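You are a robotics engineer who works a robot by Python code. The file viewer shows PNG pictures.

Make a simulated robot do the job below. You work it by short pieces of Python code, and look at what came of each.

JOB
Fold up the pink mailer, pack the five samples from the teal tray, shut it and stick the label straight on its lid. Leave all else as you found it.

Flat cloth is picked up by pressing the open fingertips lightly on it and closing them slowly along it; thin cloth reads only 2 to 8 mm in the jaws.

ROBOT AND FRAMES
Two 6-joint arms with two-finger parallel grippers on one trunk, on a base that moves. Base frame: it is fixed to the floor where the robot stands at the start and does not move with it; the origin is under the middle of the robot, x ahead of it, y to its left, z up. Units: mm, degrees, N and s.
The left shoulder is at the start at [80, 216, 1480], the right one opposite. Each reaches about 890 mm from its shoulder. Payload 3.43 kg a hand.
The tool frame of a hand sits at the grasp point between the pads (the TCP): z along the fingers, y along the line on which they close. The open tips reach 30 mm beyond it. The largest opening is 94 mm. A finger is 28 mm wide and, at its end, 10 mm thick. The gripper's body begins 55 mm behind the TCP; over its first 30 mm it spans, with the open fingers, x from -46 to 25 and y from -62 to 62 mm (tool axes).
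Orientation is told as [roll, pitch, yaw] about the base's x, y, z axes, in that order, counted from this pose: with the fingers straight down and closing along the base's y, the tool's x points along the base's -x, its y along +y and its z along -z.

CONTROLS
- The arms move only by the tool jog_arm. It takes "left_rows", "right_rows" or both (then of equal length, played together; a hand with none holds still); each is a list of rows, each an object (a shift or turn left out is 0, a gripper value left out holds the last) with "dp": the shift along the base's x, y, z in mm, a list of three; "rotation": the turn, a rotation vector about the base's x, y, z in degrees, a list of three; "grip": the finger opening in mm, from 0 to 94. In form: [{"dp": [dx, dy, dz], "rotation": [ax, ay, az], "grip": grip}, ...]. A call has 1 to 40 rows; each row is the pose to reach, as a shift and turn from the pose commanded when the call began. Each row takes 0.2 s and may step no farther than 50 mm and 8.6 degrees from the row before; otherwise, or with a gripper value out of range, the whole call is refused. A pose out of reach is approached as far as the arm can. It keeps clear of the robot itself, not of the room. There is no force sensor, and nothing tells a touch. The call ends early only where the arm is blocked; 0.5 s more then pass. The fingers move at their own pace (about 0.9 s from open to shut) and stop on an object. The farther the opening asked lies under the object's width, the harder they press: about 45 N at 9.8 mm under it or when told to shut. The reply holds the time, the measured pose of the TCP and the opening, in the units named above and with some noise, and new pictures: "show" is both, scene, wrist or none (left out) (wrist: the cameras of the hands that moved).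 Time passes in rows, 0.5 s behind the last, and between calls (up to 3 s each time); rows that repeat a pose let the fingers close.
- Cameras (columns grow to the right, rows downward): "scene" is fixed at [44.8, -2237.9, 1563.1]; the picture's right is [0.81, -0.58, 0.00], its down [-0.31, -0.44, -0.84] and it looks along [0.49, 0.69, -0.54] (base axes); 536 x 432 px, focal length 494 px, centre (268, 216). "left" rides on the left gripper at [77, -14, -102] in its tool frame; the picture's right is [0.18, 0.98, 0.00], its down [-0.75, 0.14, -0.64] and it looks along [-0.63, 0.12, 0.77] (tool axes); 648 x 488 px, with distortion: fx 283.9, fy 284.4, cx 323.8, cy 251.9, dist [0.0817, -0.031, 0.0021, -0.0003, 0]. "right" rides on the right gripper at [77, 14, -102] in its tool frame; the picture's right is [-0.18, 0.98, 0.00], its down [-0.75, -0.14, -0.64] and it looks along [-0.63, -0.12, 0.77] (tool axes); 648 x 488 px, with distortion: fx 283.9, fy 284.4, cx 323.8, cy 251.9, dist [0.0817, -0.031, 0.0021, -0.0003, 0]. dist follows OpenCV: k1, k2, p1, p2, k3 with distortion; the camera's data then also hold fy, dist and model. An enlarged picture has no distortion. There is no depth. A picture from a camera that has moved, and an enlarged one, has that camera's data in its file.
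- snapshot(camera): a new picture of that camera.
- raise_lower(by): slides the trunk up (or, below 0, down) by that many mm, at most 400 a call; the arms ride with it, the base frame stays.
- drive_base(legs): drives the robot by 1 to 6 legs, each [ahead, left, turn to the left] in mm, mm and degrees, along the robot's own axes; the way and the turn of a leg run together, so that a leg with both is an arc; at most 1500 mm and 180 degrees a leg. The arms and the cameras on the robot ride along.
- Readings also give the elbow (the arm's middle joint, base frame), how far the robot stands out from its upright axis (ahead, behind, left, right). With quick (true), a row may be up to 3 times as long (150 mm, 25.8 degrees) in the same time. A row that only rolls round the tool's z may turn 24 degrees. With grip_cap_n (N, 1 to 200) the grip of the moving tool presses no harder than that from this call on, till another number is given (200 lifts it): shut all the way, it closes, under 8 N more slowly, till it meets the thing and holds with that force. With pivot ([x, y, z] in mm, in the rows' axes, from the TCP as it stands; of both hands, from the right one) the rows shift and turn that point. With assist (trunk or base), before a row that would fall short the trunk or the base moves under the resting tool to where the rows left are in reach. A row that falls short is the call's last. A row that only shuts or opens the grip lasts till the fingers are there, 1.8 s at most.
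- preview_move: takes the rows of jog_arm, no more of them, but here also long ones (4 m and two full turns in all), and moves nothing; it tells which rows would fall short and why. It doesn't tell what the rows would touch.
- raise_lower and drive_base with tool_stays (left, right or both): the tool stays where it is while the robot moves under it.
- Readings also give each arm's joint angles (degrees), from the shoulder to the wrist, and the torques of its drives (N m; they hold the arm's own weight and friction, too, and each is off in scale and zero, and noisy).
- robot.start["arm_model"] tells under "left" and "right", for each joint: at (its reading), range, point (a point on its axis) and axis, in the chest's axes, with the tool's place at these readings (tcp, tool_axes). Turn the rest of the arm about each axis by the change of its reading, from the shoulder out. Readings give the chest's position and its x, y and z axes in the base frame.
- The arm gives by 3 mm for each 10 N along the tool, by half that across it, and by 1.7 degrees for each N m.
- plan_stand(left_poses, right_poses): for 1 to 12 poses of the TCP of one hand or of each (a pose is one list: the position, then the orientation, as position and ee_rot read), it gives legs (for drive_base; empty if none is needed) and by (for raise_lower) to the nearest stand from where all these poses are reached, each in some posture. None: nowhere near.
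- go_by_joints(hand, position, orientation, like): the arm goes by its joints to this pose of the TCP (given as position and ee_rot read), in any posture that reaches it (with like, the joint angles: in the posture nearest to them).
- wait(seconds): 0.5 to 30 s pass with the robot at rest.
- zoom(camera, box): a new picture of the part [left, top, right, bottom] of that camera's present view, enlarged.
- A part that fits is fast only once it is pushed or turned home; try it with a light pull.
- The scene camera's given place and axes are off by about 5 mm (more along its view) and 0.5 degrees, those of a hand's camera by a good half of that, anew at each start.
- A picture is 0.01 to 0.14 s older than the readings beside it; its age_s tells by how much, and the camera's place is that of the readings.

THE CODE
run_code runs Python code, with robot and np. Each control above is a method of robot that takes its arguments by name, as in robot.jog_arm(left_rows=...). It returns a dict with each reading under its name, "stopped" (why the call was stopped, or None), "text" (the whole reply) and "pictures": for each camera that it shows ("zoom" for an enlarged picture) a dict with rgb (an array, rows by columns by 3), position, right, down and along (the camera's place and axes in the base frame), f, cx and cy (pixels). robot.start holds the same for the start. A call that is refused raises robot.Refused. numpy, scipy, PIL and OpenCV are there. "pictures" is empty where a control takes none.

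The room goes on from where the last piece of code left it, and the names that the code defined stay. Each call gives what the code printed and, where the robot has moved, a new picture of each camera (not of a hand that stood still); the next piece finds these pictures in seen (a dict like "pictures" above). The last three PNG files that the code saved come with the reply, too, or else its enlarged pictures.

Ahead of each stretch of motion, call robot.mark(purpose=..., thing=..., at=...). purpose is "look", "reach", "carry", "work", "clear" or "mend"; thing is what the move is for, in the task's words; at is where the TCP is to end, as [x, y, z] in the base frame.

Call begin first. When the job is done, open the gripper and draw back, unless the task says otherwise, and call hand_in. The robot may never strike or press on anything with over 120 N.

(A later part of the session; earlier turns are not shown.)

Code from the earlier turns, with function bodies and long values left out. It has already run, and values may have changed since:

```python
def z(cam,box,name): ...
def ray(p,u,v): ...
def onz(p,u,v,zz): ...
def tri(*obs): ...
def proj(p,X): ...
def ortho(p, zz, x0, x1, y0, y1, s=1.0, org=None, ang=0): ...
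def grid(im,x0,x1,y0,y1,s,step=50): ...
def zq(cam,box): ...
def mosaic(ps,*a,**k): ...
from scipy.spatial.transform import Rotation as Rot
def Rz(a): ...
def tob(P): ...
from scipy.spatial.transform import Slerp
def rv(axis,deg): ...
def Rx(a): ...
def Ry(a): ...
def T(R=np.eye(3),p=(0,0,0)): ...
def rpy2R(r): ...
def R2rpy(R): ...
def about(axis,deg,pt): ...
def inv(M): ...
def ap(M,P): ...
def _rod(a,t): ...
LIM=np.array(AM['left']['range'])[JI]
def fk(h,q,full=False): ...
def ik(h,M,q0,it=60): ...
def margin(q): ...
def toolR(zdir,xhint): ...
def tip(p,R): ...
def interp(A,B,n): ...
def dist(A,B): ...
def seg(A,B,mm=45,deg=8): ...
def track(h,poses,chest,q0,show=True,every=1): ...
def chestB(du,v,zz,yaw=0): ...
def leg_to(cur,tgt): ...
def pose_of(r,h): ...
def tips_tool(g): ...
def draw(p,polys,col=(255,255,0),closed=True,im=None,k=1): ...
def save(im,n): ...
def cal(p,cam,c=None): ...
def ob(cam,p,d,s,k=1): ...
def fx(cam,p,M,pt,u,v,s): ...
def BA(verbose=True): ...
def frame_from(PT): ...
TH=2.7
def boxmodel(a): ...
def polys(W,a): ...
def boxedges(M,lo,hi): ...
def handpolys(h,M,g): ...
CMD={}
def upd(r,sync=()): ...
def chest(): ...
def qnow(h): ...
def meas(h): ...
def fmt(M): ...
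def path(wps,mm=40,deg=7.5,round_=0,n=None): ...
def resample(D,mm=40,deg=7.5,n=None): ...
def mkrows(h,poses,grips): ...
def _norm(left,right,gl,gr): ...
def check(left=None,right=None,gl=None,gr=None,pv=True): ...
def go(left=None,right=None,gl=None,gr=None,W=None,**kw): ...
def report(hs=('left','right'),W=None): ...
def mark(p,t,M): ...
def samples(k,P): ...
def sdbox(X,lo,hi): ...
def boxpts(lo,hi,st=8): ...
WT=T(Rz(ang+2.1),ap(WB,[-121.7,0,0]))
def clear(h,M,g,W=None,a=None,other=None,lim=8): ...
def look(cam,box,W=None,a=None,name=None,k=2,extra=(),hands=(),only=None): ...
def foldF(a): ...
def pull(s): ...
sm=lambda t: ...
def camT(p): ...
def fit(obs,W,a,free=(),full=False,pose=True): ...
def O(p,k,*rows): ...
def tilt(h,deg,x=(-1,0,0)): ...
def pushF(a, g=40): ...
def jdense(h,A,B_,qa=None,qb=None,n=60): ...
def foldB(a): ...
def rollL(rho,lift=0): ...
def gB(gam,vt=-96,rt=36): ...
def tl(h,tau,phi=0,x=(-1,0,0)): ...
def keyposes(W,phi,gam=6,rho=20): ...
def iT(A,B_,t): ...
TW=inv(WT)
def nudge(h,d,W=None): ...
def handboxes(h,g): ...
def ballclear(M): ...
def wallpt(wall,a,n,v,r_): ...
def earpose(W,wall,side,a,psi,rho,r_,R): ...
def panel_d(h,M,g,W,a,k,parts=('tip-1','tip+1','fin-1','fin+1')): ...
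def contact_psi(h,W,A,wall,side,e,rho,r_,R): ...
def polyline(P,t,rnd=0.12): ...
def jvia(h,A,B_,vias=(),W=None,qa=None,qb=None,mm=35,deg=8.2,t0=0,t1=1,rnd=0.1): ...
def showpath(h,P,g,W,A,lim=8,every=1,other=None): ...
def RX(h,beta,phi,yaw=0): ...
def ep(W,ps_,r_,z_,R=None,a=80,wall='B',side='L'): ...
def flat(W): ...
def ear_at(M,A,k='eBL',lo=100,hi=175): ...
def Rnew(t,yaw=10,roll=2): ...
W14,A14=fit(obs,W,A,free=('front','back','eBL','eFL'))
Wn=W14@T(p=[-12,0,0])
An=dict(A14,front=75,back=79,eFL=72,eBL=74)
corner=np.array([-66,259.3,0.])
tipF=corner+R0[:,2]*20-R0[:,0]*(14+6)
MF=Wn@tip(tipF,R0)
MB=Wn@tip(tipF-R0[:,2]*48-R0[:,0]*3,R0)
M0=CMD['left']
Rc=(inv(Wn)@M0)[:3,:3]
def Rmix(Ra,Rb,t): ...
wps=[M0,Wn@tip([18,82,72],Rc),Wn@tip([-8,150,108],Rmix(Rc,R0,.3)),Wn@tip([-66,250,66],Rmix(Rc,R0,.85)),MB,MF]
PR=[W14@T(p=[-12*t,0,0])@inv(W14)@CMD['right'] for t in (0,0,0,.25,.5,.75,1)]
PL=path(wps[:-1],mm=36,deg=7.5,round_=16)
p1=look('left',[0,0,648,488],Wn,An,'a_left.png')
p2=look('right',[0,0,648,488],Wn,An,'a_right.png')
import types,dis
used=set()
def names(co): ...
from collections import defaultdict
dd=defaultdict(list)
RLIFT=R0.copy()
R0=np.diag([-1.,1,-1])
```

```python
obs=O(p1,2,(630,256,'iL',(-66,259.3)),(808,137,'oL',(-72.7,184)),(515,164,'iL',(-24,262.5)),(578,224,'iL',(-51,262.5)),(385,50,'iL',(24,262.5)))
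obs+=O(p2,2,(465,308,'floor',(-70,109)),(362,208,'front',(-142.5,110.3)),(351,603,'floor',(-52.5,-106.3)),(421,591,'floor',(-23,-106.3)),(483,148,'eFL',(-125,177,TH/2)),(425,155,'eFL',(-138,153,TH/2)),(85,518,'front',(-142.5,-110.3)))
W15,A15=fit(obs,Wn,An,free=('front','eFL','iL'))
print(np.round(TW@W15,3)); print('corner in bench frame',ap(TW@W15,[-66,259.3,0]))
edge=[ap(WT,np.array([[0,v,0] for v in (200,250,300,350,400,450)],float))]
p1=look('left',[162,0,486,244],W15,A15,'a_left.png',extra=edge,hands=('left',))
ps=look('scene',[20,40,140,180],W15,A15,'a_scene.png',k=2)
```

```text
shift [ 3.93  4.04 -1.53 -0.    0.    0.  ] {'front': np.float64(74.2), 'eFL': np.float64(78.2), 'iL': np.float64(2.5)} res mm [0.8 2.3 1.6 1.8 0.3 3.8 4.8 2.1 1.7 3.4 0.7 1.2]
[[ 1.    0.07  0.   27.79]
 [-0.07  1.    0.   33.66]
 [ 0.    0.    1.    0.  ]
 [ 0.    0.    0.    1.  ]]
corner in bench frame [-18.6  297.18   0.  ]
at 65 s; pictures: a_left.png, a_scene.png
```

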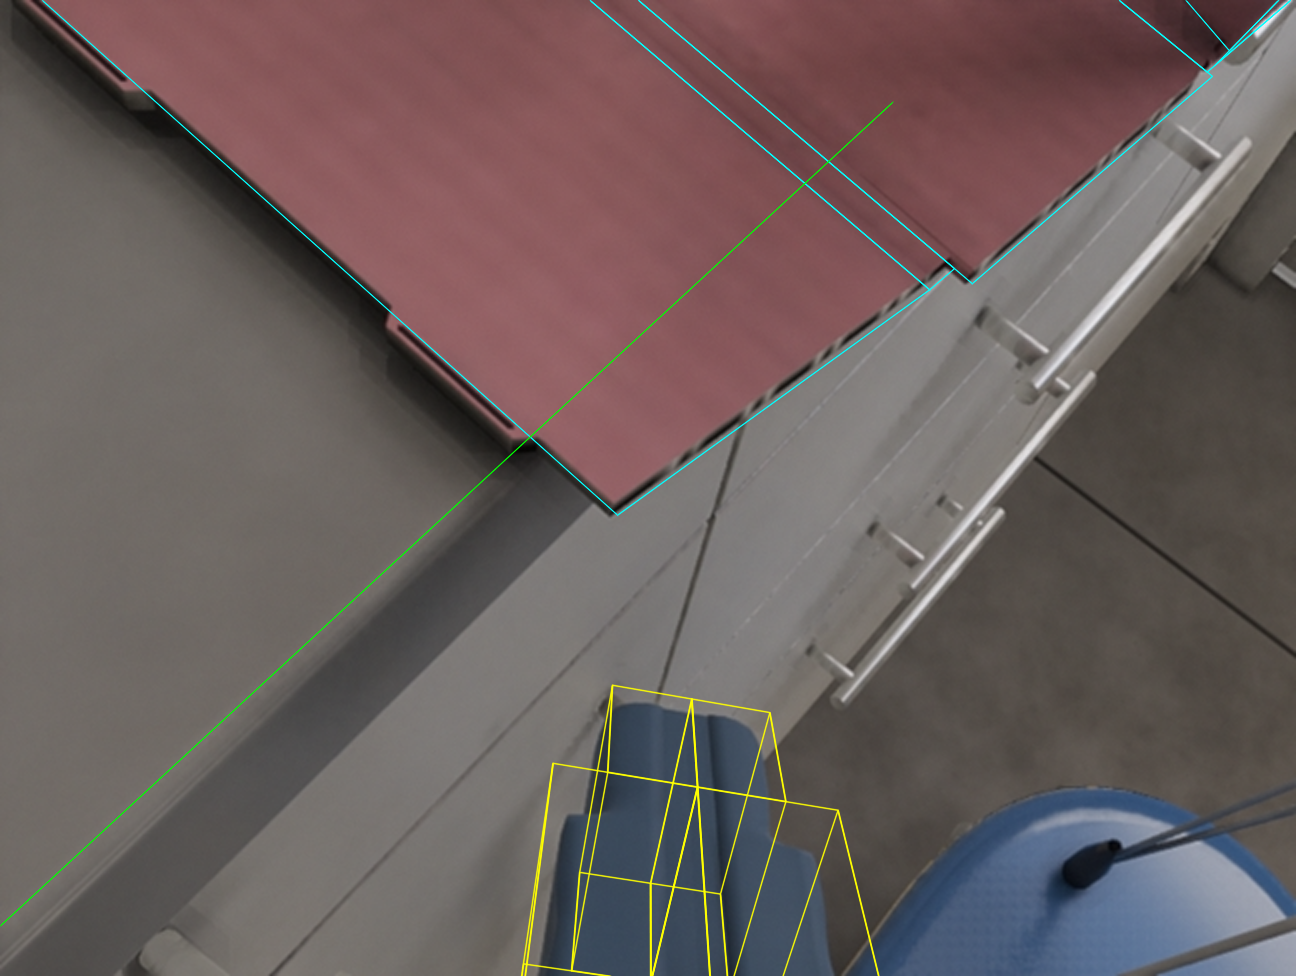

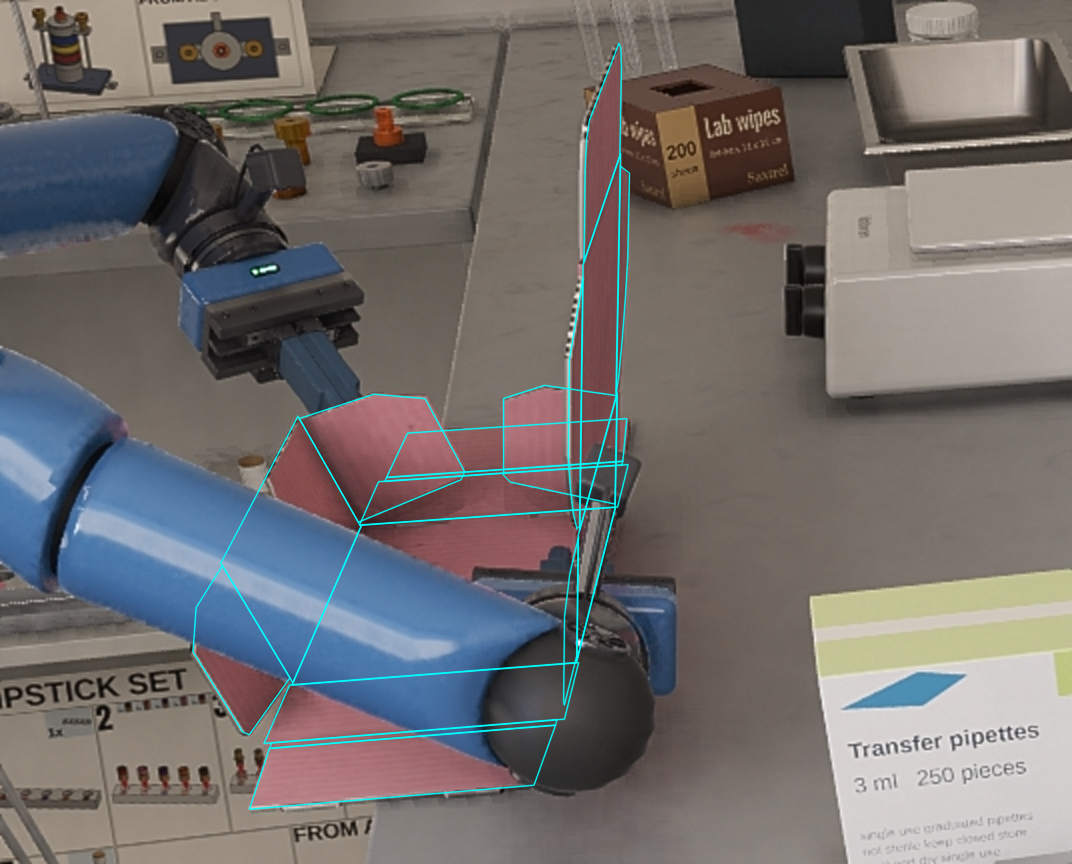

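```python
dW=WT@T(p=[-12,0,0])@TW
Wn=dW@W15; An=dict(A15,eBL=74)
RXX=RX('left',40,20,0)
def Upose(al,rho,u,R,Wb=None,g=0):
    U=np.array([u,113+rho*np.cos(np.radians(al)),1.35+rho*np.sin(np.radians(al))])
    return (Wn if Wb is None else Wb)@tip(U-14*R[:,0],R)
C=np.array([-66,259.3,2.5])
MF=Wn@tip(C+RLIFT[:,2]*25-RLIFT[:,0]*(14+7),RLIFT)
wps=[CMD['left'],Wn@tip(C-RLIFT[:,2]*10-RLIFT[:,0]*24,RLIFT),MF]
P1=path(wps,mm=14,deg=7.5,round_=6)
P2=[Upose(al,np.interp(al,[-7,20,45],[129,124,119]),np.interp(al,[-7,12,45],[-56,-55,-40]),Rmix(RLIFT,RXX,np.interp(al,[15,45],[0,.3]))) for al in (-4,2,9,16,23,30,37,45)]
showpath('left',P1,0,Wn,An,lim=12)
def flap_angle(M,g,Wb,Ab,curl=0):
    for o in np.arange(100,-1,-1.):
        b=dict(Ab,oL=o,sL=curl*o/2,iL=curl*o/2)
        if min(panel_d('left',M,g,Wb,b,k) for k in('iL','oL'))<0: return o
for M in P2:
    o=flap_angle(M,0,Wn,An); o2=flap_angle(M,0,Wn,An,.8)
    print(np.round(ap(inv(Wn)@M,[0,0,30])),o,o2,clear('left',M,0,Wn,dict(An,oL=o or 0,iL=0),lim=10))
PR=[WT@T(p=[-12*t,0,0])@TW@CMD['right'] for t in (.5,1)]
check(left=[CMD['left']]+P1+P2,right=PR)
```

```text
0 [-79. 277. -11.] {}
1 [-73. 269. -17.] {'tip-1/iL': 9.3, 'tip+1/iL': 9.3}
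2 [-67. 261. -23.] {'tip-1/iL': 8.3, 'fin-1/iL': 11.1, 'tip+1/iL': 8.3, 'fin+1/iL': 11.1}
3 [-61. 252. -29.] {'tip-1/iL': 8.1, 'fin-1/iL': 7.2, 'tip+1/iL': 8.1, 'fin+1/iL': 7.2}
[-60. 248. -19.] 2.0 1.0 {'tip-1/iL': 0.1, 'fin-1/iL': -1.7, 'tip+1/iL': 0.2, 'fin+1/iL': -0.4}
[-60. 247.  -6.] 8.0 5.0 {'tip-1/iL': 1.6, 'fin-1/iL': -0.0, 'tip+1/iL': 1.6, 'fin+1/iL': 0.7}
[-60. 244.  10.] 14.0 10.0 {'tip-1/iL': 1.2, 'fin-1/iL': -0.3, 'tip+1/iL': 1.0, 'fin+1/iL': 0.2}
[-58. 240.  24.] 20.0 14.0 {'tip-1/iL': 0.6, 'fin-1/iL': -0.7, 'tip+1/iL': -0.1, 'fin+1/iL': -1.0}
[-54. 234.  38.] 26.0 19.0 {'tip-1/iL': 0.6, 'fin-1/iL': -0.3, 'tip+1/iL': -1.2, 'fin+1/iL': -1.8}
[-50. 226.  51.] 32.0 24.0 {'tip-1/iL': 0.9, 'fin-1/iL': -0.2, 'tip+1/iL': -1.5, 'fin+1/iL': -2.1}
[-47. 217.  62.] 39.0 29.0 {'tip-1/iL': 2.9, 'fin-1/iL': 2.8, 'tip+1/iL': 0.7, 'fin+1/iL': -0.5}
[-42. 205.  74.] 46.0 35.0 {'tip-1/iL': 1.4, 'fin-1/iL': 3.5, 'tip+1/iL': -1.1, 'fin+1/iL': 0.1}
left 13 rows; margin 8 maxstep [3. 1. 4. 1. 2. 2.] err 0.0 end [  40.  -13.  108.   55. -106.   77.]
right 13 rows; margin 12 maxstep [0. 1. 2. 1. 0. 1.] err 0.0 end [  17.   15.   50.   76. -103.   72.]
every row is in reach
at 65 s; pictures: scene
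```

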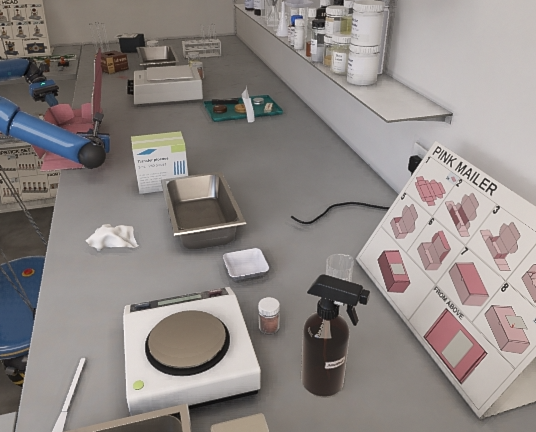

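```python
mark('work','left side wall of the pink mailer',P2[-1])
r=go(left=P1+P2,right=PR,W=Wn)
An.update(oL=40,sL=8,iL=8)
p1=look('left',[0,0,648,488],Wn,An,'a_left.png')
p2=look('right',[200,0,420,165],Wn,An,'a_right.png')
ps=look('scene',[20,40,140,180],Wn,An,'a_scene.png',k=2)
```

```text
left tip [-40.7 203.8  73.6] z [ 0.4  -0.72 -0.57] | meas-cmd [ 1.5 -1.2 -0.6] [ 0.  -0.2 -0.2] gap 0.0 q [40.2, -13.3, 0.0, 107.9, 55.1, -105.7, 76.7] tau [2.1, 2.13, 0.06, 7.29, 0.91, 0.14, -0.27]
right tip [  78.7 -101.9   48.5] z [-0.1   0.99 -0.11] | meas-cmd [ 0.2 -1.2  3. ] [ 0.8  0.1 -0.6] gap 6.4 q [17.1, 15.0, 0.0, 49.8, 76.6, -103.4, 72.4] tau [0.49, 7.38, -0.9, 3.85, -0.67, 0.05, -0.11]
t 68.3 chest [39.5, -440.0, 1480.1]
at 68 s; pictures: scene, right, left, a_left.png, a_right.png, a_scene.png
```

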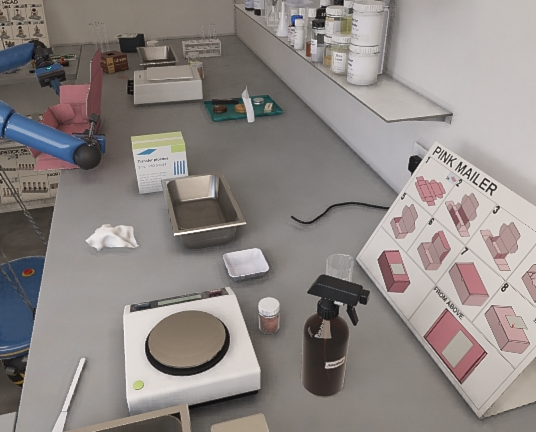

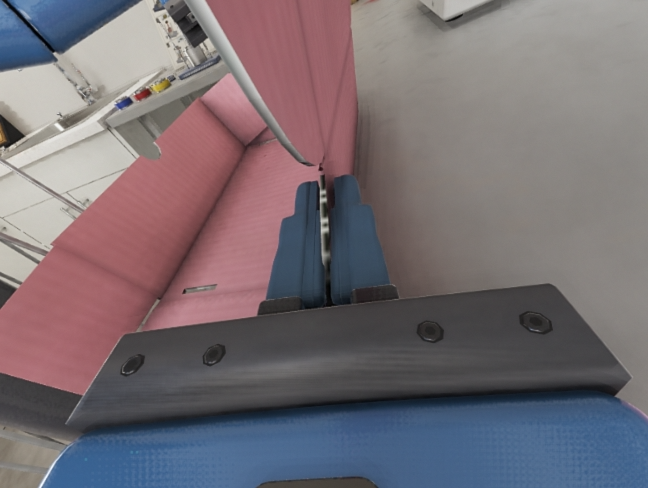

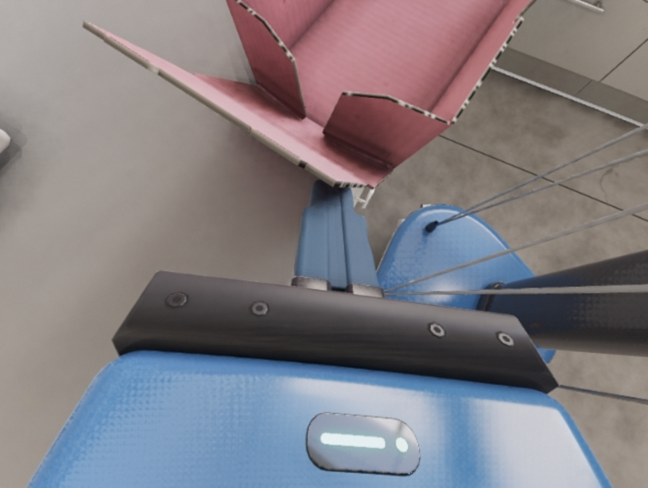

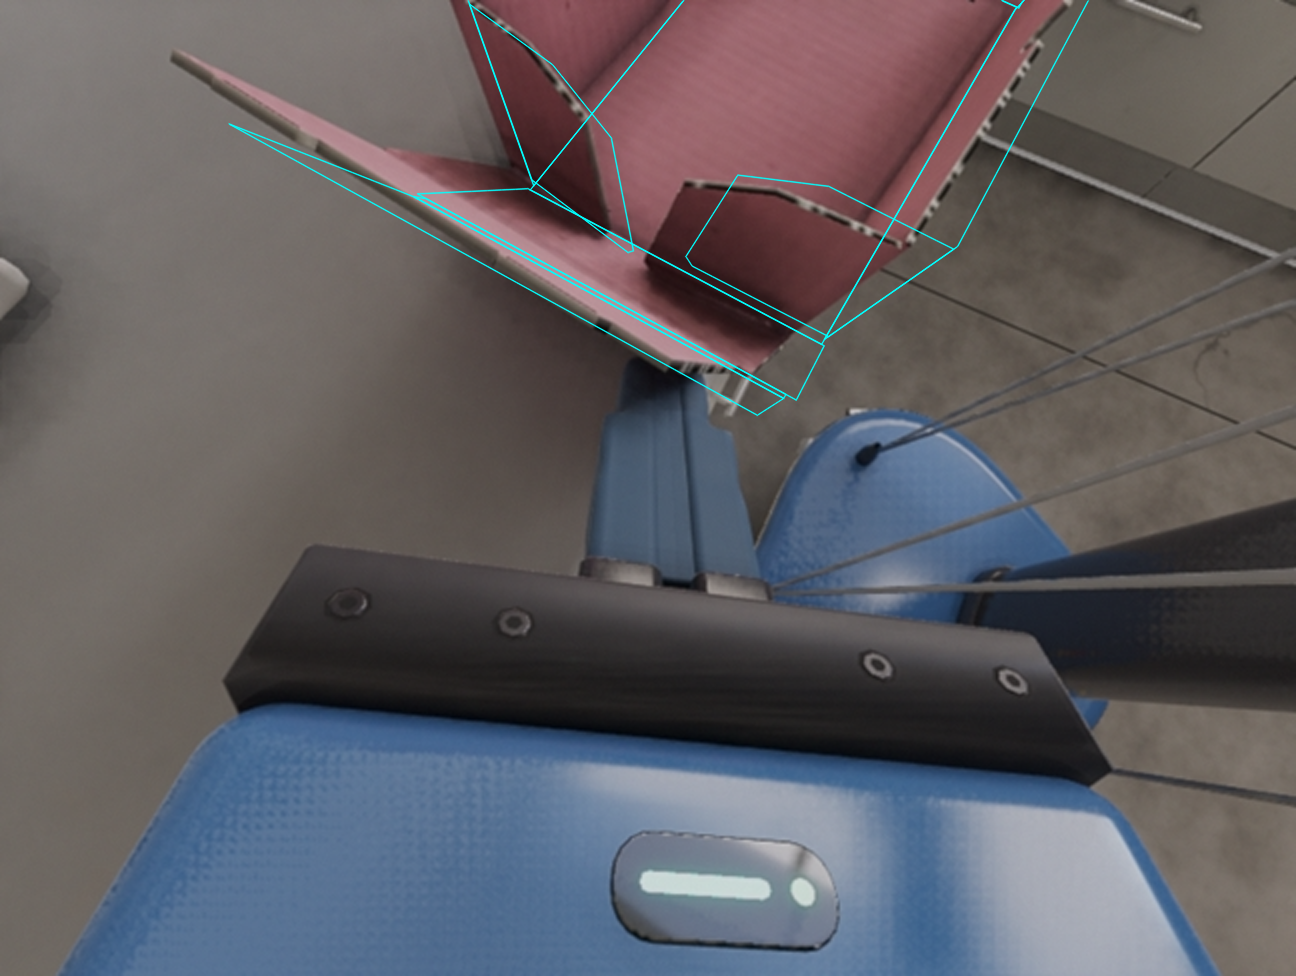

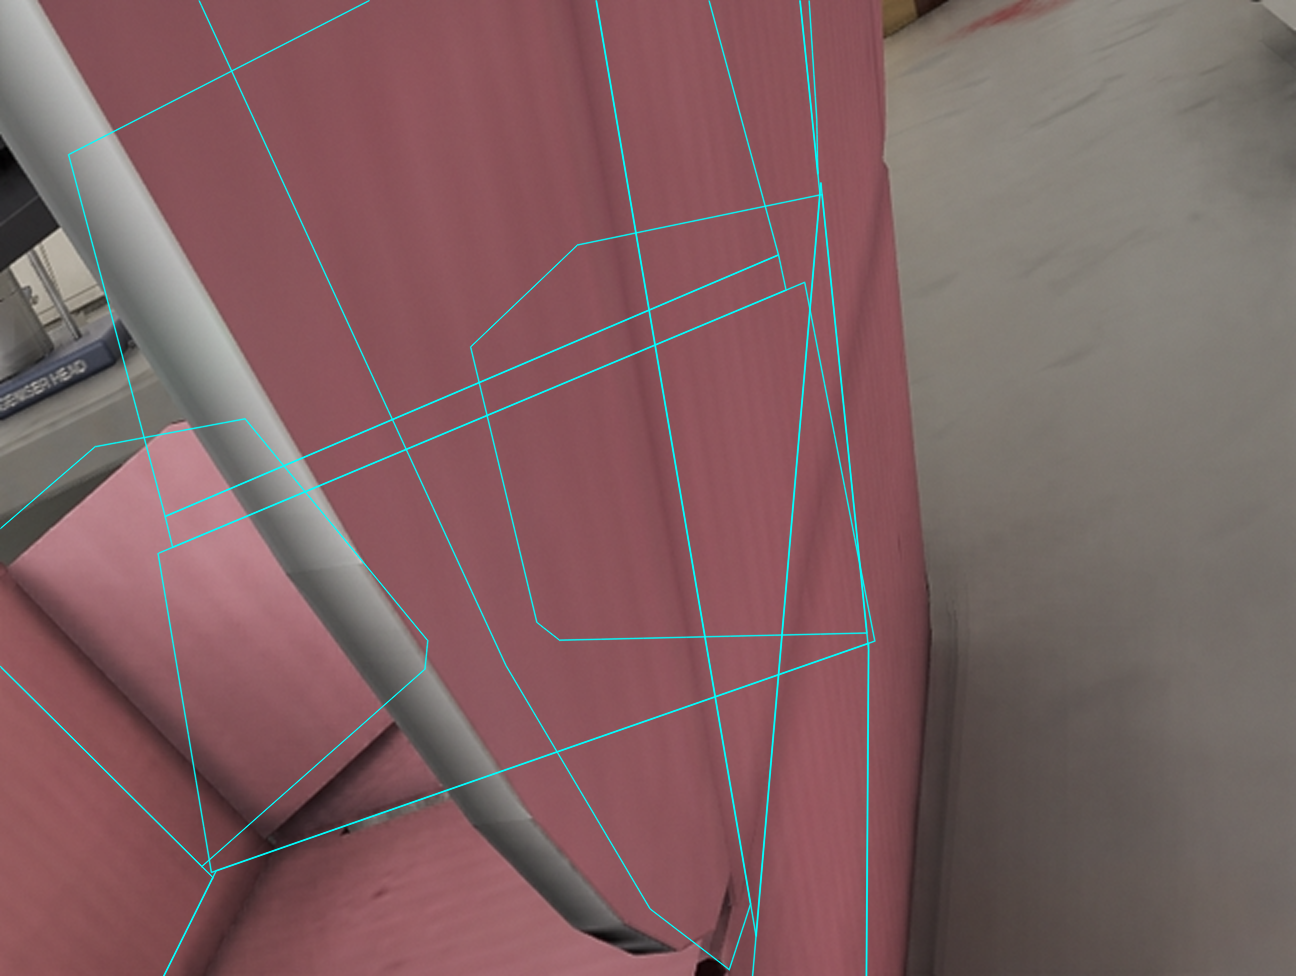

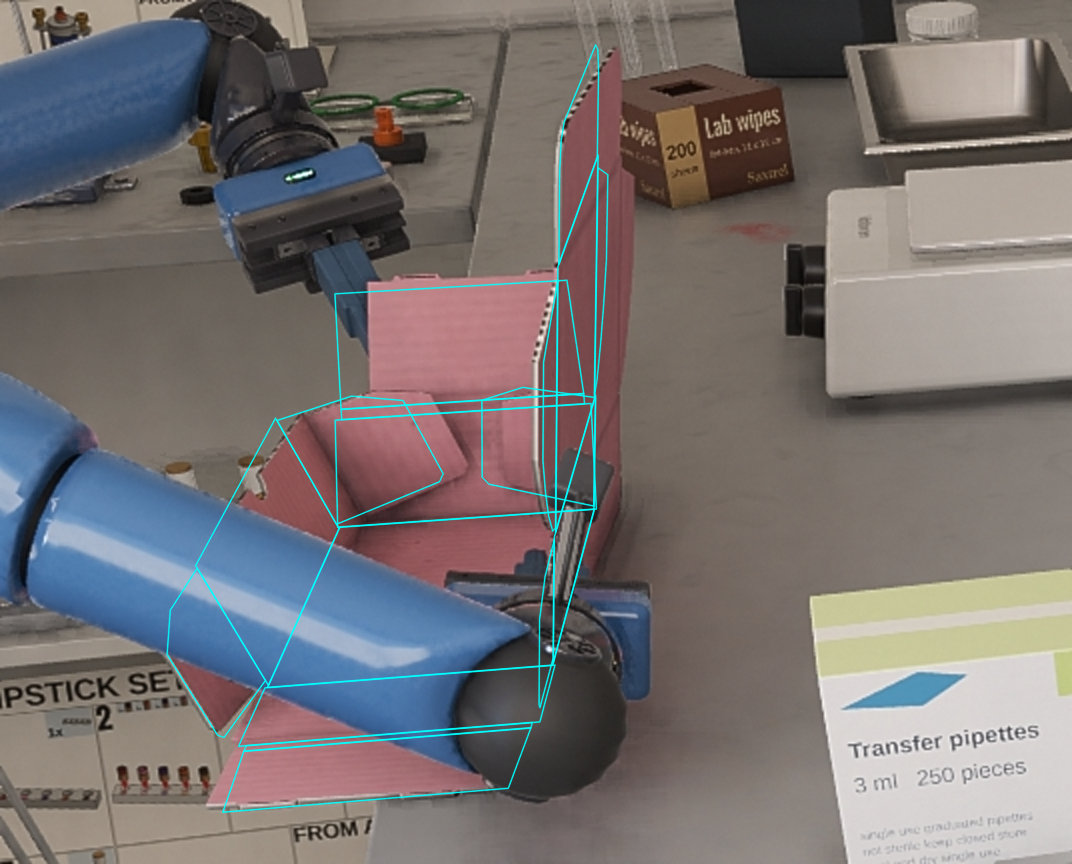

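```python
h_=TH/2
obs=O(p1,2,(668,366,'iL',(-66,259.3,h_)),(174,54,'iL',(66,259.3,h_)),(388,150,'oL',(72.7,184)),(905,245,'front',(-142.5,110.3,h_)),(688,184,'eFL',(-125,177,h_)),(768,190,'eFL',(-138,153,h_)),(645,262,'eFL',(-78,177,h_)),(585,115,'eBL',(125,177,h_)),(525,45,'eBL',(138,153,h_)),(470,3,'back',(141,110.3,h_)))
obs+=O(ps,2,(368,283,'iL',(-66,259.3)),(430,393,'eFL',(-125,177)),(300,415,'front',(-142.5,110.3)),(207,805,'iR',(-66,-259.3)))
W16,A16=fit(obs,Wn,An,free=('front','back','eFL','eBL','oL','sL'))
W16f,A16f=fit(obs,Wn,An,free=('front','back','eFL','eBL','oL','sL'),full=True)
print(np.round(TW@W16,3)); report(W=W16)
p1=look('left',[0,0,648,488],W16,A16,'a_left.png')
ps=look('scene',[20,40,140,180],W16,A16,'a_scene.png',k=2)
```

```text
shift [ 5.69  2.   -3.39 -0.    0.    0.  ] {'front': np.float64(74.6), 'back': np.float64(81.1), 'eFL': np.float64(71.6), 'eBL': np.float64(76.8), 'oL': np.float64(43.8), 'sL': np.float64(4.7)} res mm [ 1.5  0.5  0.1  1.5  0.9  2.5  0.5  4.1  3.5 11.9  1.9  1.6  3.4  1.7]
shift [ 5.53  1.55 -3.41  0.07  1.3  -2.07] {'front': np.float64(73.4), 'back': np.float64(80.4), 'eFL': np.float64(71.4), 'eBL': np.float64(78.4), 'oL': np.float64(45.4), 'sL': np.float64(2.4)} res mm [ 2.   1.4  1.6  1.6  0.7  2.6  0.8  3.1  3.5 10.2  0.7  2.1  3.   2.3]
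[[ 0.99  0.13  0.   21.61]
 [-0.13  0.99  0.   35.23]
 [ 0.    0.    1.    0.  ]
 [ 0.    0.    0.    1.  ]]
left tip [-58.3 198.7  73.6] z [ 0.44 -0.69 -0.57] | meas-cmd [ 1.6 -1.1 -0.6] [ 0.  -0.2 -0.2] gap 0.0 q [40.2, -13.3, 0.0, 107.9, 55.1, -105.7, 76.7] tau [2.1, 2.13, 0.06, 7.29, 0.91, 0.14, -0.27]
right tip [ 79.  -99.4  48.5] z [-0.16  0.98 -0.11] | meas-cmd [ 0.3 -1.2  3. ] [ 0.7  0.1 -0.6] gap 6.4 q [17.1, 15.0, 0.0, 49.8, 76.6, -103.4, 72.4] tau [0.49, 7.38, -0.9, 3.85, -0.67, 0.05, -0.11]
t 68.3 chest [39.5, -440.0, 1480.1]
at 68 s; pictures: a_left.png, a_scene.png
```

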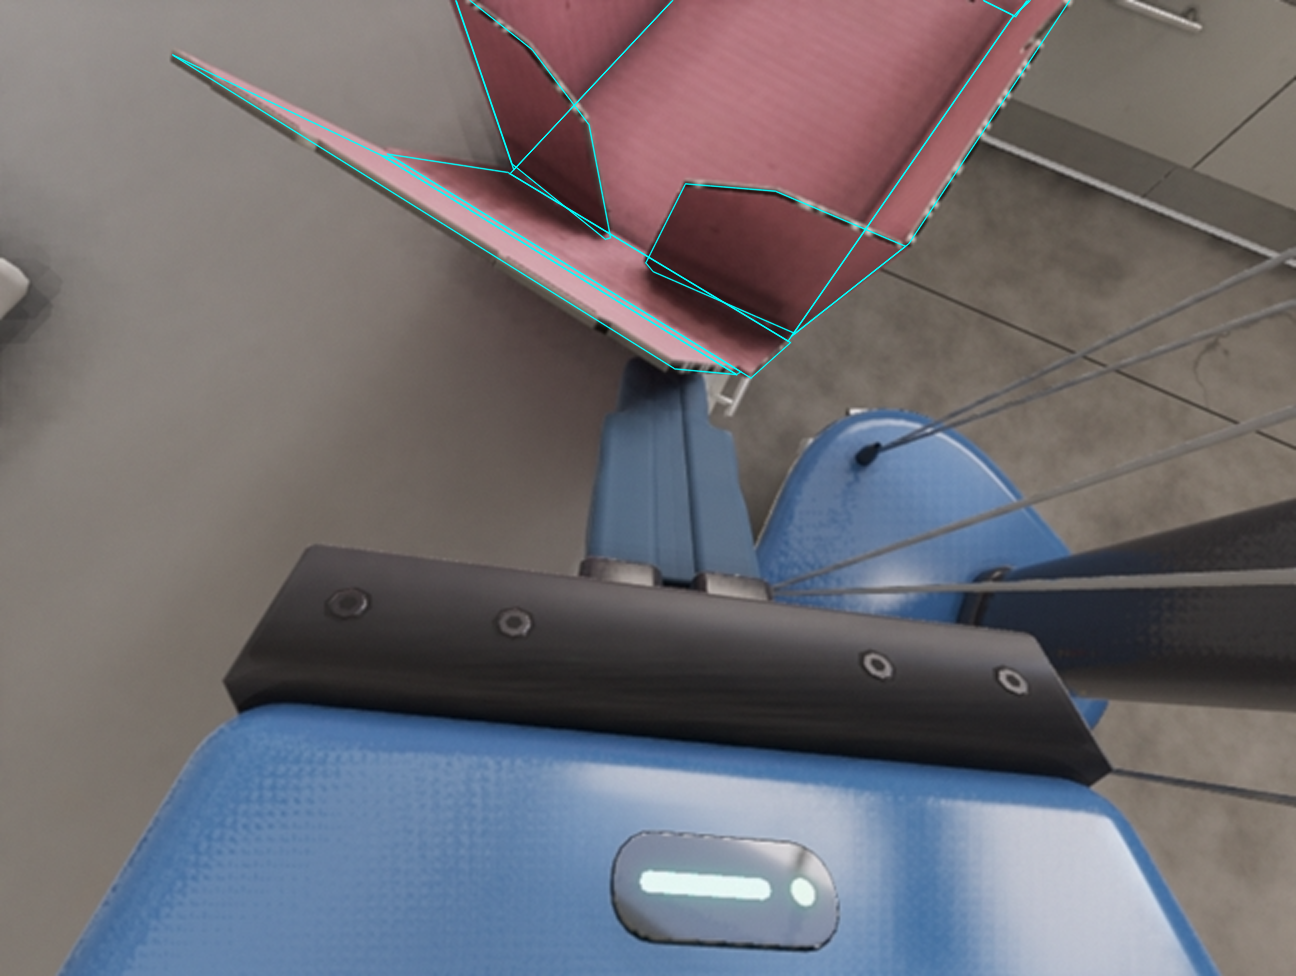

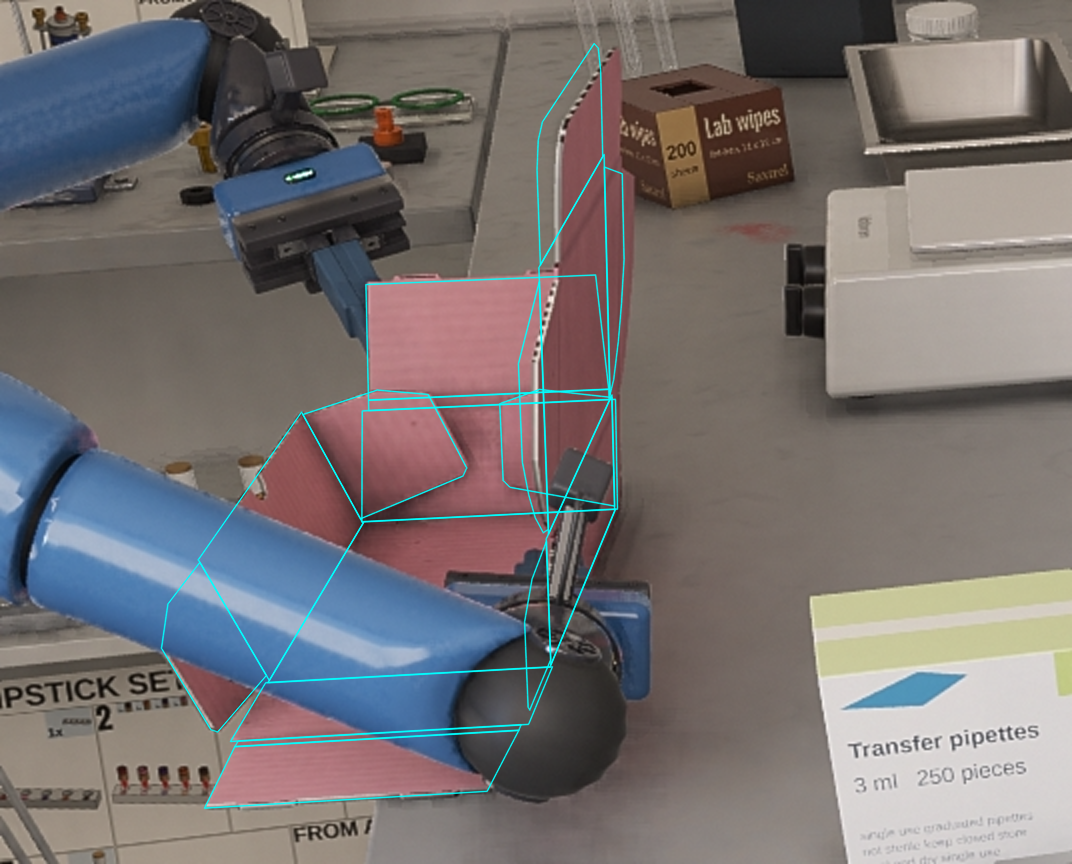

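```python
Wb=W16; Ab=dict(A16,back=79.6,sL=3,iL=2)
def RXr(beta,phi,yaw,roll,h='left'): return RX(h,beta,phi,yaw)@Rz(roll)
def on_inner(Wb,o,s,i,Dc,u,R,g,side='L',fs=-1,gap=0):
    """hand pose with finger fs touching the outside face of the inner wall; Dc from the outer top crease"""
    sg=1 if side=='L' else -1
    Mk=boxmodel({'o'+side:o,'s'+side:s,'i'+side:i})['i'+side][0]
    n=Mk[:3,2]; P=ap(Mk,[u,sg*(184+Dc),0])
    c=np.array([0,fs*(g/2+5),30.])
    cor=np.array([[x,fs*(g/2+y),z_] for x,z_ in((-13,29),(13,29)) for y in(1,9)])
    off=((cor-c)@R.T@n).max()+1+gap
    return Wb@T(R,P-n*off-R@c)
def fcorner(M,g,Wb,fs=1): return ap(inv(Wb)@M,[-13,fs*g/2,29])
for nm,R_ in (('20,8,0',RXr(40,20,8,0)),('20,8,+10',RXr(40,20,8,10)),('20,8,-10',RXr(40,20,8,-10)),('28,5,0',RXr(40,28,5,0))):
    print(nm,np.round(R_[:,1],2))
    for d,Dc in ((0,45),(40,55),(55,56),(65,57),(90,60)):
        M=on_inner(Wb,90,d,0,Dc,-8,R_,94)
        q,e=ik('left',inv(chest())@M,qnow('left'))
        print('  ',d,np.round(fcorner(M,94,Wb)),np.round(q),clear('left',M,94,Wb,dict(Ab,oL=90,sL=d,iL=0,eFL=90,eBL=90,back=88),lim=10))
```

```text
20,8,0 [-0.93 -0.13 -0.34]
   0 [-98. 120.  75.] [  23.  -17.  117.   54. -102.   68.] {'tip-1/iL': 0.5}
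   40 [-98.  77.  74.] [ 14. -21. 119.  53. -94.  72.] {'tip+1/front': 6.7, 'tip-1/iL': -0.0}
   55 [-98.  67.  66.] [ 12. -21. 118.  53. -91.  73.] {'tip+1/front': 7.0, 'tip-1/iL': 0.1}
   65 [-98.  61.  61.] [ 10. -21. 118.  53. -89.  73.] {'tip+1/front': 8.3, 'tip-1/iL': 0.7}
   90 [-98.  50.  42.] [  7. -22. 115.  52. -85.  72.] {'tip-1/iL': -0.2}
20,8,+10 [-0.89 -0.01 -0.46]
   0 [-92. 132.  64.] [  24.  -17.  115.   54. -102.   56.] {'tip-1/iL': -0.2}
   40 [-92.  89.  64.] [ 15. -20. 118.  53. -95.  61.] {'tip+1/front': 1.9, 'fin+1/front': 8.5, 'tip-1/iL': 0.5}
   55 [-92.  78.  55.] [ 13. -21. 117.  53. -92.  61.] {'tip+1/front': 4.0, 'fin+1/front': 7.2, 'tip-1/iL': 0.1}
   65 [-92.  73.  49.] [ 12. -21. 116.  53. -90.  61.] {'tip+1/front': 5.5, 'fin+1/front': 8.7, 'tip-1/iL': 0.3}
   90 [-92.  61.  31.] [  9. -21. 113.  53. -86.  60.] {'tip-1/iL': 0.2}
20,8,-10 [-0.95 -0.25 -0.21]
   0 [-102.  109.   87.] [  22.  -18.  119.   54. -102.   79.] {'tip-1/iL': 0.6}
   40 [-102.   64.   86.] [ 13. -21. 121.  53. -94.  84.] {'tip-1/iL': 0.3}
   55 [-102.   55.   79.] [ 10. -22. 120.  53. -91.  84.] {'tip-1/iL': 0.8}
   65 [-102.   50.   74.] [  9. -22. 119.  52. -89.  84.] {'tip-1/iL': 0.5}
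   90 [-102.   38.   55.] [  6. -22. 116.  52. -85.  83.] {'tip-1/iL': 0.2}
28,5,0 [-0.88 -0.08 -0.47]
   0 [-92. 126.  63.] [  25.  -18.  115.   56. -100.   57.] {'tip+1/front': 6.0, 'tip+1/eFL': 6.7, 'tip-1/iL': 0.2}
   40 [-92.  82.  62.] [ 16. -21. 117.  55. -92.  61.] {'tip+1/front': 2.0, 'fin+1/front': 8.1, 'tip-1/iL': 0.3}
   55 [-92.  72.  54.] [ 14. -22. 116.  55. -89.  61.] {'tip+1/front': 4.0, 'fin+1/front': 8.3, 'tip-1/iL': -0.1}
   65 [-92.  66.  49.] [ 12. -22. 115.  55. -87.  61.] {'tip+1/front': 5.3, 'fin+1/front': 9.9, 'tip-1/iL': 0.3}
   90 [-92.  55.  30.] [  9. -23. 112.  55. -83.  60.] {'tip-1/iL': -0.2}
at 68 s; pictures: none, as the robot has not moved
```

```python
print(LIM)
RXX=RXr(40,24,4,0)
Mc=inv(Wb)@CMD['left']; Rc=Mc[:3,:3]
Uc=ap(Mc,[14,0,30]); print(Uc)
Mend=inv(Wb)@on_inner(Wb,90,0,0,45,-12,RXX,94); Ue=ap(Mend,[14,0,30]); print(Ue)
pol=lambda U:(np.degrees(np.arctan2(U[2]-1.35,U[1]-113)),np.hypot(U[2]-1.35,U[1]-113))
a0,r0=pol(Uc); a1,r1=pol(Ue); print(a0,r0,a1,r1)
als=[52,59,65,70,74,78,81,84,a1]
PA=[Upose(al,np.interp(al,[a0,65,a1],[r0,114,r1]),np.interp(al,[a0,a1],[Uc[0],Ue[0]]),Rmix(Rc,RXX,np.interp(al,[a0,78],[0,1])),Wb) for al in als]
gcmd=[0,94]+[94]*7; gexp=[0,0,0,15,35,55,75,94,94]
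PC=[on_inner(Wb,90,d,0,np.interp(d,[0,20,40,60],[45,50,55,57]),-12,RXX,94) for d in (8,17,27,38,50)]
for M,g,al in zip(PA,gexp,als):
    o=flap_angle(M,g,Wb,Ab)
    print(np.round(ap(inv(Wb)@M,[0,0,30])),'rear',np.round(ap(inv(Wb)@M,[14,-g/2-5,30])),o,clear('left',M,g,Wb,dict(Ab,oL=o,sL=0,iL=0,eFL=85,eBL=88),lim=10))
for M,d in zip(PC,(8,17,27,38,50)): print(np.round(fcorner(M,94,Wb)),clear('left',M,94,Wb,dict(Ab,oL=90,sL=d,iL=0,eFL=90,eBL=90,back=88),lim=10))
MR=inv(Wb)@CMD['right']
print('right hand lean',np.degrees(np.arctan2(-MR[2,1],MR[0,1])))
PR=[Wb@about([0,-1,0],8*t,[71.5,0,1.35])@MR for t in (0,0,0,.25,.5,.75,1)]
check(left=PA+PC,right=PR,gl=gcmd)
```

```text
[[-107.  107.]
 [ -66.  124.]
 [   2.  147.]
 [-164.  164.]
 [-115.  115.]
 [-172.  172.]]
[-57.15 192.1   85.5 ]
[-63.11 110.88 106.  ]
46.77006276618238 115.48785882517213 91.15932961607274 104.66855040448011
[-60. 192.  81.] rear [-53. 186.  93.] 53.0 {'tip-1/iL': 1.2, 'fin-1/iL': 5.6, 'tip+1/iL': -1.0, 'fin+1/iL': 5.4}
[-59. 181.  88.] rear [-54. 174. 101.] 60.0 {'tip-1/iL': 1.5, 'fin-1/iL': 8.1, 'tip+1/iL': -0.6, 'fin+1/iL': 8.1}
[-59. 170.  94.] rear [-55. 162. 106.] 65.0 {'tip-1/iL': -0.3, 'fin-1/iL': 7.9, 'tip+1/iL': -1.7, 'fin+1/iL': 7.9}
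[-58. 161.  96.] rear [-49. 154. 111.] 70.0 {'tip-1/iL': -0.5, 'fin-1/iL': 10.0, 'tip+1/iL': -1.5}
[-58. 153.  98.] rear [-40. 146. 116.] 74.0 {'tip-1/iL': -0.9, 'tip+1/iL': 7.4}
[-58. 145.  99.] rear [-32. 138. 122.] 78.0 {'tip-1/iL': -1.4}
[-58. 139.  99.] rear [-23. 133. 126.] 81.0 {'tip-1/iL': -1.3}
[-58. 133.  98.] rear [-15. 128. 129.] 84.0 {'tip-1/iL': -0.1}
[-59. 120.  96.] rear [-16. 114. 127.] 89.0 {'tip-1/iL': -1.3}
[-99. 119.  71.] {'tip+1/front': 9.9, 'tip-1/iL': -0.3}
[-99. 109.  73.] {'tip+1/front': 7.1, 'tip+1/eFL': 7.9, 'tip-1/iL': 0.5}
[-99.  98.  72.] {'tip+1/front': 6.9, 'tip-1/iL': 0.2}
[-99.  85.  69.] {'tip+1/front': 7.2, 'tip-1/iL': 0.0}
[-99.  76.  63.] {'tip+1/front': 8.8, 'tip-1/iL': 0.1}
right hand lean 10.277301660717953
left 14 rows; margin 7 maxstep [3. 1. 2. 0. 3. 4.] err 0.0 end [ 14. -21. 117.  54. -94.  65.]
right 14 rows; margin 12 maxstep [0. 1. 1. 1. 0. 1.] err 0.0 end [  17.   12.   55.   75. -103.   67.]
every row is in reach
at 68 s; pictures: scene
```

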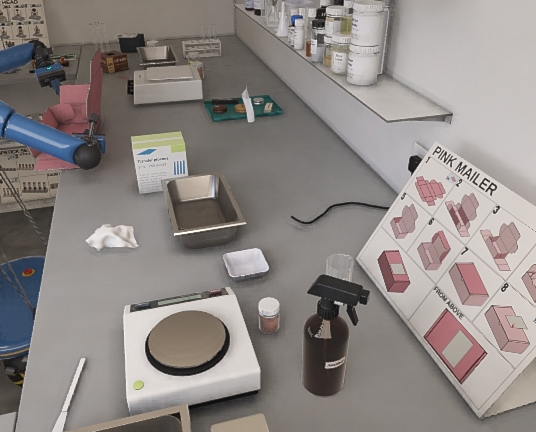

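```python
mark('work','left side wall of the pink mailer',PC[1])
r=go(left=PA+PC[:2],right=PR,gl=gcmd,W=Wb)
An=dict(Ab,oL=90,sL=17,iL=0,eFL=90,eBL=90,back=87.6)
p1=look('left',[0,0,648,488],Wb,An,'a_left.png')
ps=look('scene',[20,40,140,180],Wb,An,'a_scene.png',k=2)
```

```text
left tip [-58.7 101.5 100.5] z [ 0.32 -0.75 -0.58] | meas-cmd [ 0.6 -1.1 -0.2] [-0.2 -0.1  0. ] gap 94.1 q [21.3, -18.1, 0.0, 117.0, 55.1, -100.7, 63.2] tau [2.24, 1.76, 0.34, 7.72, 0.92, 0.16, -0.28]
right tip [ 72.6 -96.5  47.6] z [-0.15  0.98 -0.13] | meas-cmd [0.3 1.7 1.6] [ 0.6  0.2 -0.2] gap 6.4 q [17.1, 12.1, 0.0, 55.3, 76.1, -102.8, 67.2] tau [0.73, 7.08, -0.99, 4.85, -0.2, 0.2, -0.07]
t 70.9 chest [39.7, -439.8, 1480.1]
at 71 s; pictures: scene, right, left, a_left.png, a_scene.png
```

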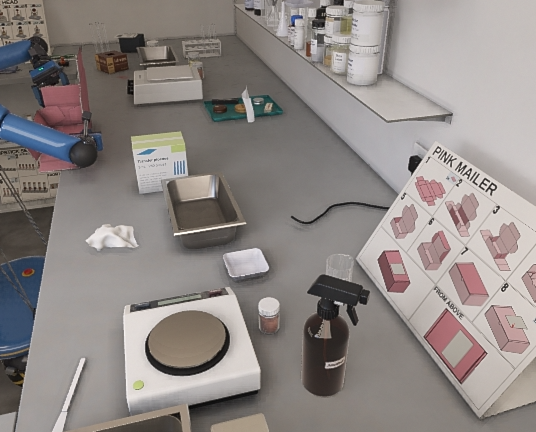

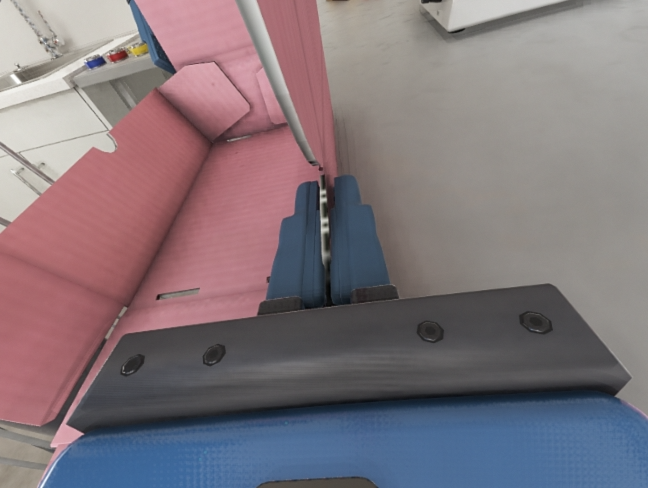

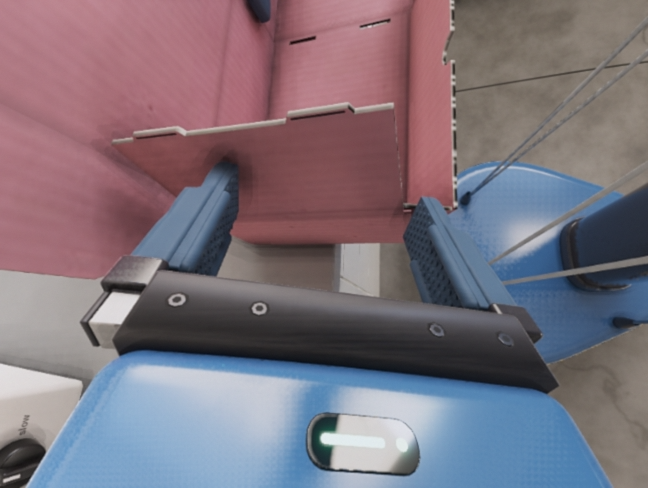

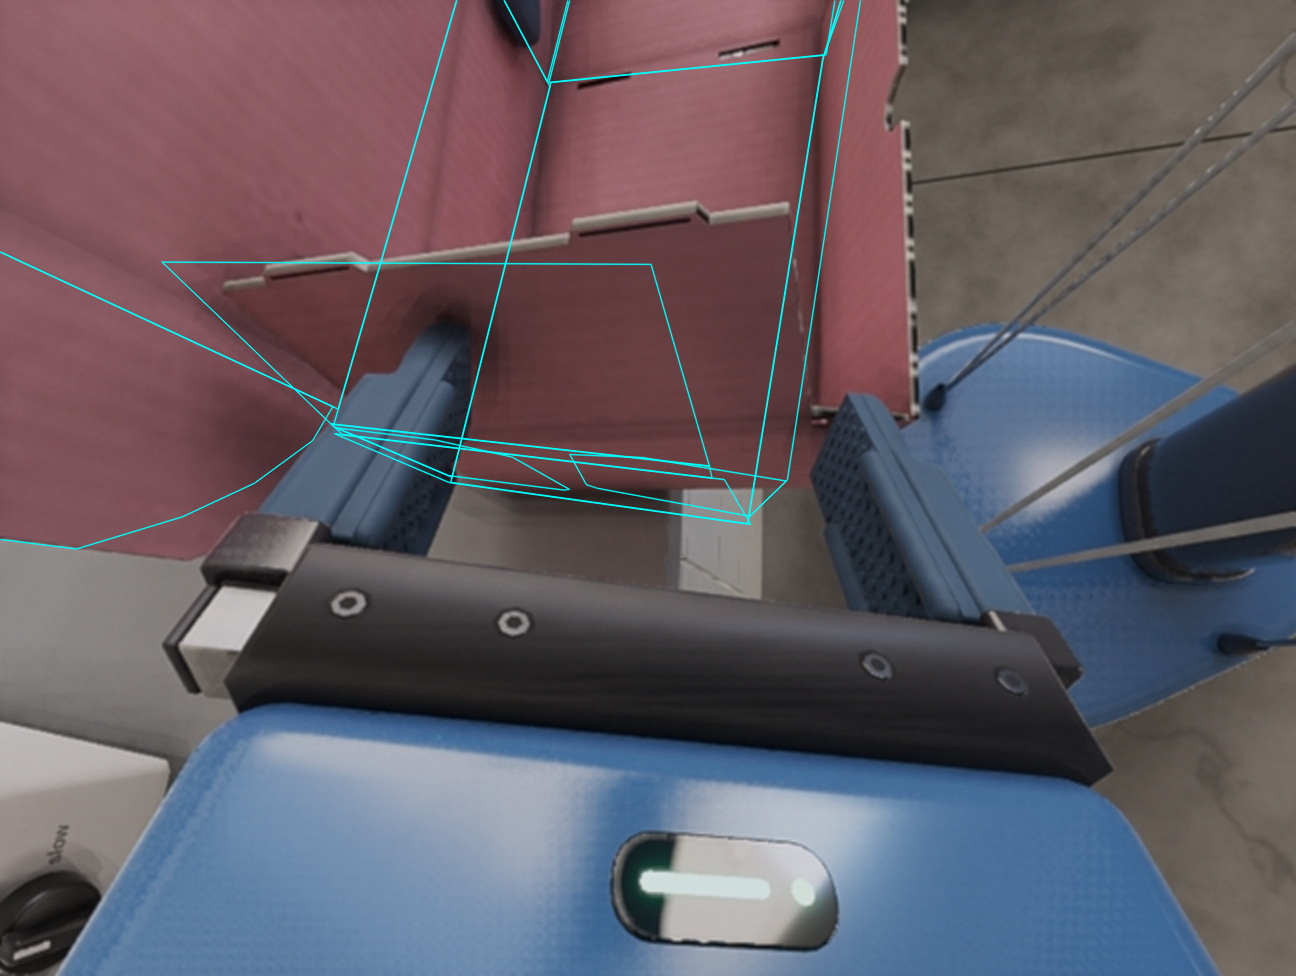

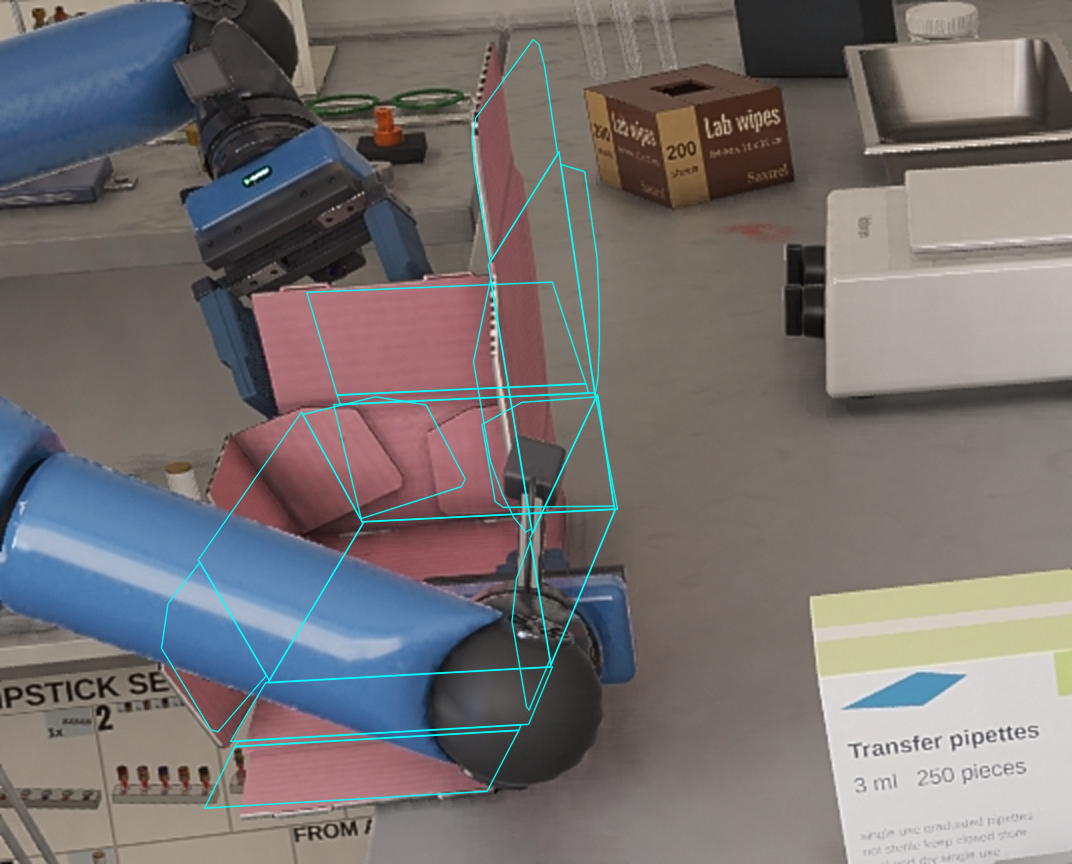

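```python
p2=look('right',[0,0,648,488],Wb,An,None)
obs=O(p1,2,(226,288,'iL',(66,259.3,h_)),(789,208,'iL',(-66,259.3,h_)),(912,417,'front',(-142.5,110.3,h_)),(578,87,'floor',(52.5,-106.3)),(632,76,'floor',(23,-106.3)),(719,55,'floor',(-23,-106.3)),(779,43,'floor',(-52.5,-106.3)),(824,424,'oL',(-72.7,184,h_)))
obs+=O(ps,2,(252,295,'iL',(-66,259.3)),(352,407,'eFL',(-125,177)),(228,435,'front',(-142.5,110.3)),(240,815,'iR',(-66,-259.3)),(305,533,'floor',(-70,109)),(432,430,'eBL',(125,177)))
W17,A17=fit(obs,Wb,An,free=('front','eFL','oL','sL'))
W17f,A17f=fit(obs,Wb,An,free=('front','eFL','oL','sL'),full=True)
print(np.round(TW@W17,3)); report(W=W17)
p1=look('left',[0,0,648,488],W17f,A17f,'a_left.png')
p2=look('right',[100,0,400,226],W17f,A17f,'a_right.png')
ps=look('scene',[20,40,140,180],W17f,A17f,'a_scene.png',k=2)
print(fcorner(meas('left'),94,W17f), ap(inv(W17f)@meas('left'),[14,-52,30]))
```

```text
shift [-12.75  -8.66   7.55   0.    -0.     0.  ] {'front': np.float64(67.6), 'eFL': np.float64(90.2), 'oL': np.float64(90.3), 'sL': np.float64(9.7)} res mm [2.  1.3 4.2 0.4 0.7 1.  1.4 1.5 1.7 1.  2.8 2.  3.8 2.2]
shift [-13.04  -8.53   7.64  -0.04   0.42   0.17] {'front': np.float64(67.6), 'eFL': np.float64(91.1), 'oL': np.float64(90.1), 'sL': np.float64(10.5)} res mm [2.  0.8 4.3 0.4 0.6 0.8 1.6 1.5 1.9 0.9 3.2 1.7 2.9 2.1]
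[[ 1.    0.    0.    7.82]
 [-0.    1.    0.   28.36]
 [ 0.    0.    1.    0.  ]
 [ 0.    0.    0.    1.  ]]
left tip [-31.1 115.3 100.5] z [ 0.21 -0.78 -0.58] | meas-cmd [ 0.5 -1.2 -0.2] [-0.2 -0.   0. ] gap 94.1 q [21.3, -18.1, 0.0, 117.0, 55.1, -100.7, 63.2] tau [2.24, 1.76, 0.34, 7.72, 0.92, 0.16, -0.28]
right tip [ 73.  -98.3  47.6] z [-0.02  0.99 -0.13] | meas-cmd [0.5 1.7 1.6] [ 0.6  0.2 -0.2] gap 6.4 q [17.1, 12.1, 0.0, 55.3, 76.1, -102.8, 67.2] tau [0.73, 7.08, -0.99, 4.85, -0.2, 0.2, -0.07]
t 70.9 chest [39.7, -439.8, 1480.1]
[-69.68 126.56  72.2 ] [ 10.85 103.5  131.47]
at 71 s; pictures: a_left.png, a_right.png, a_scene.png
```

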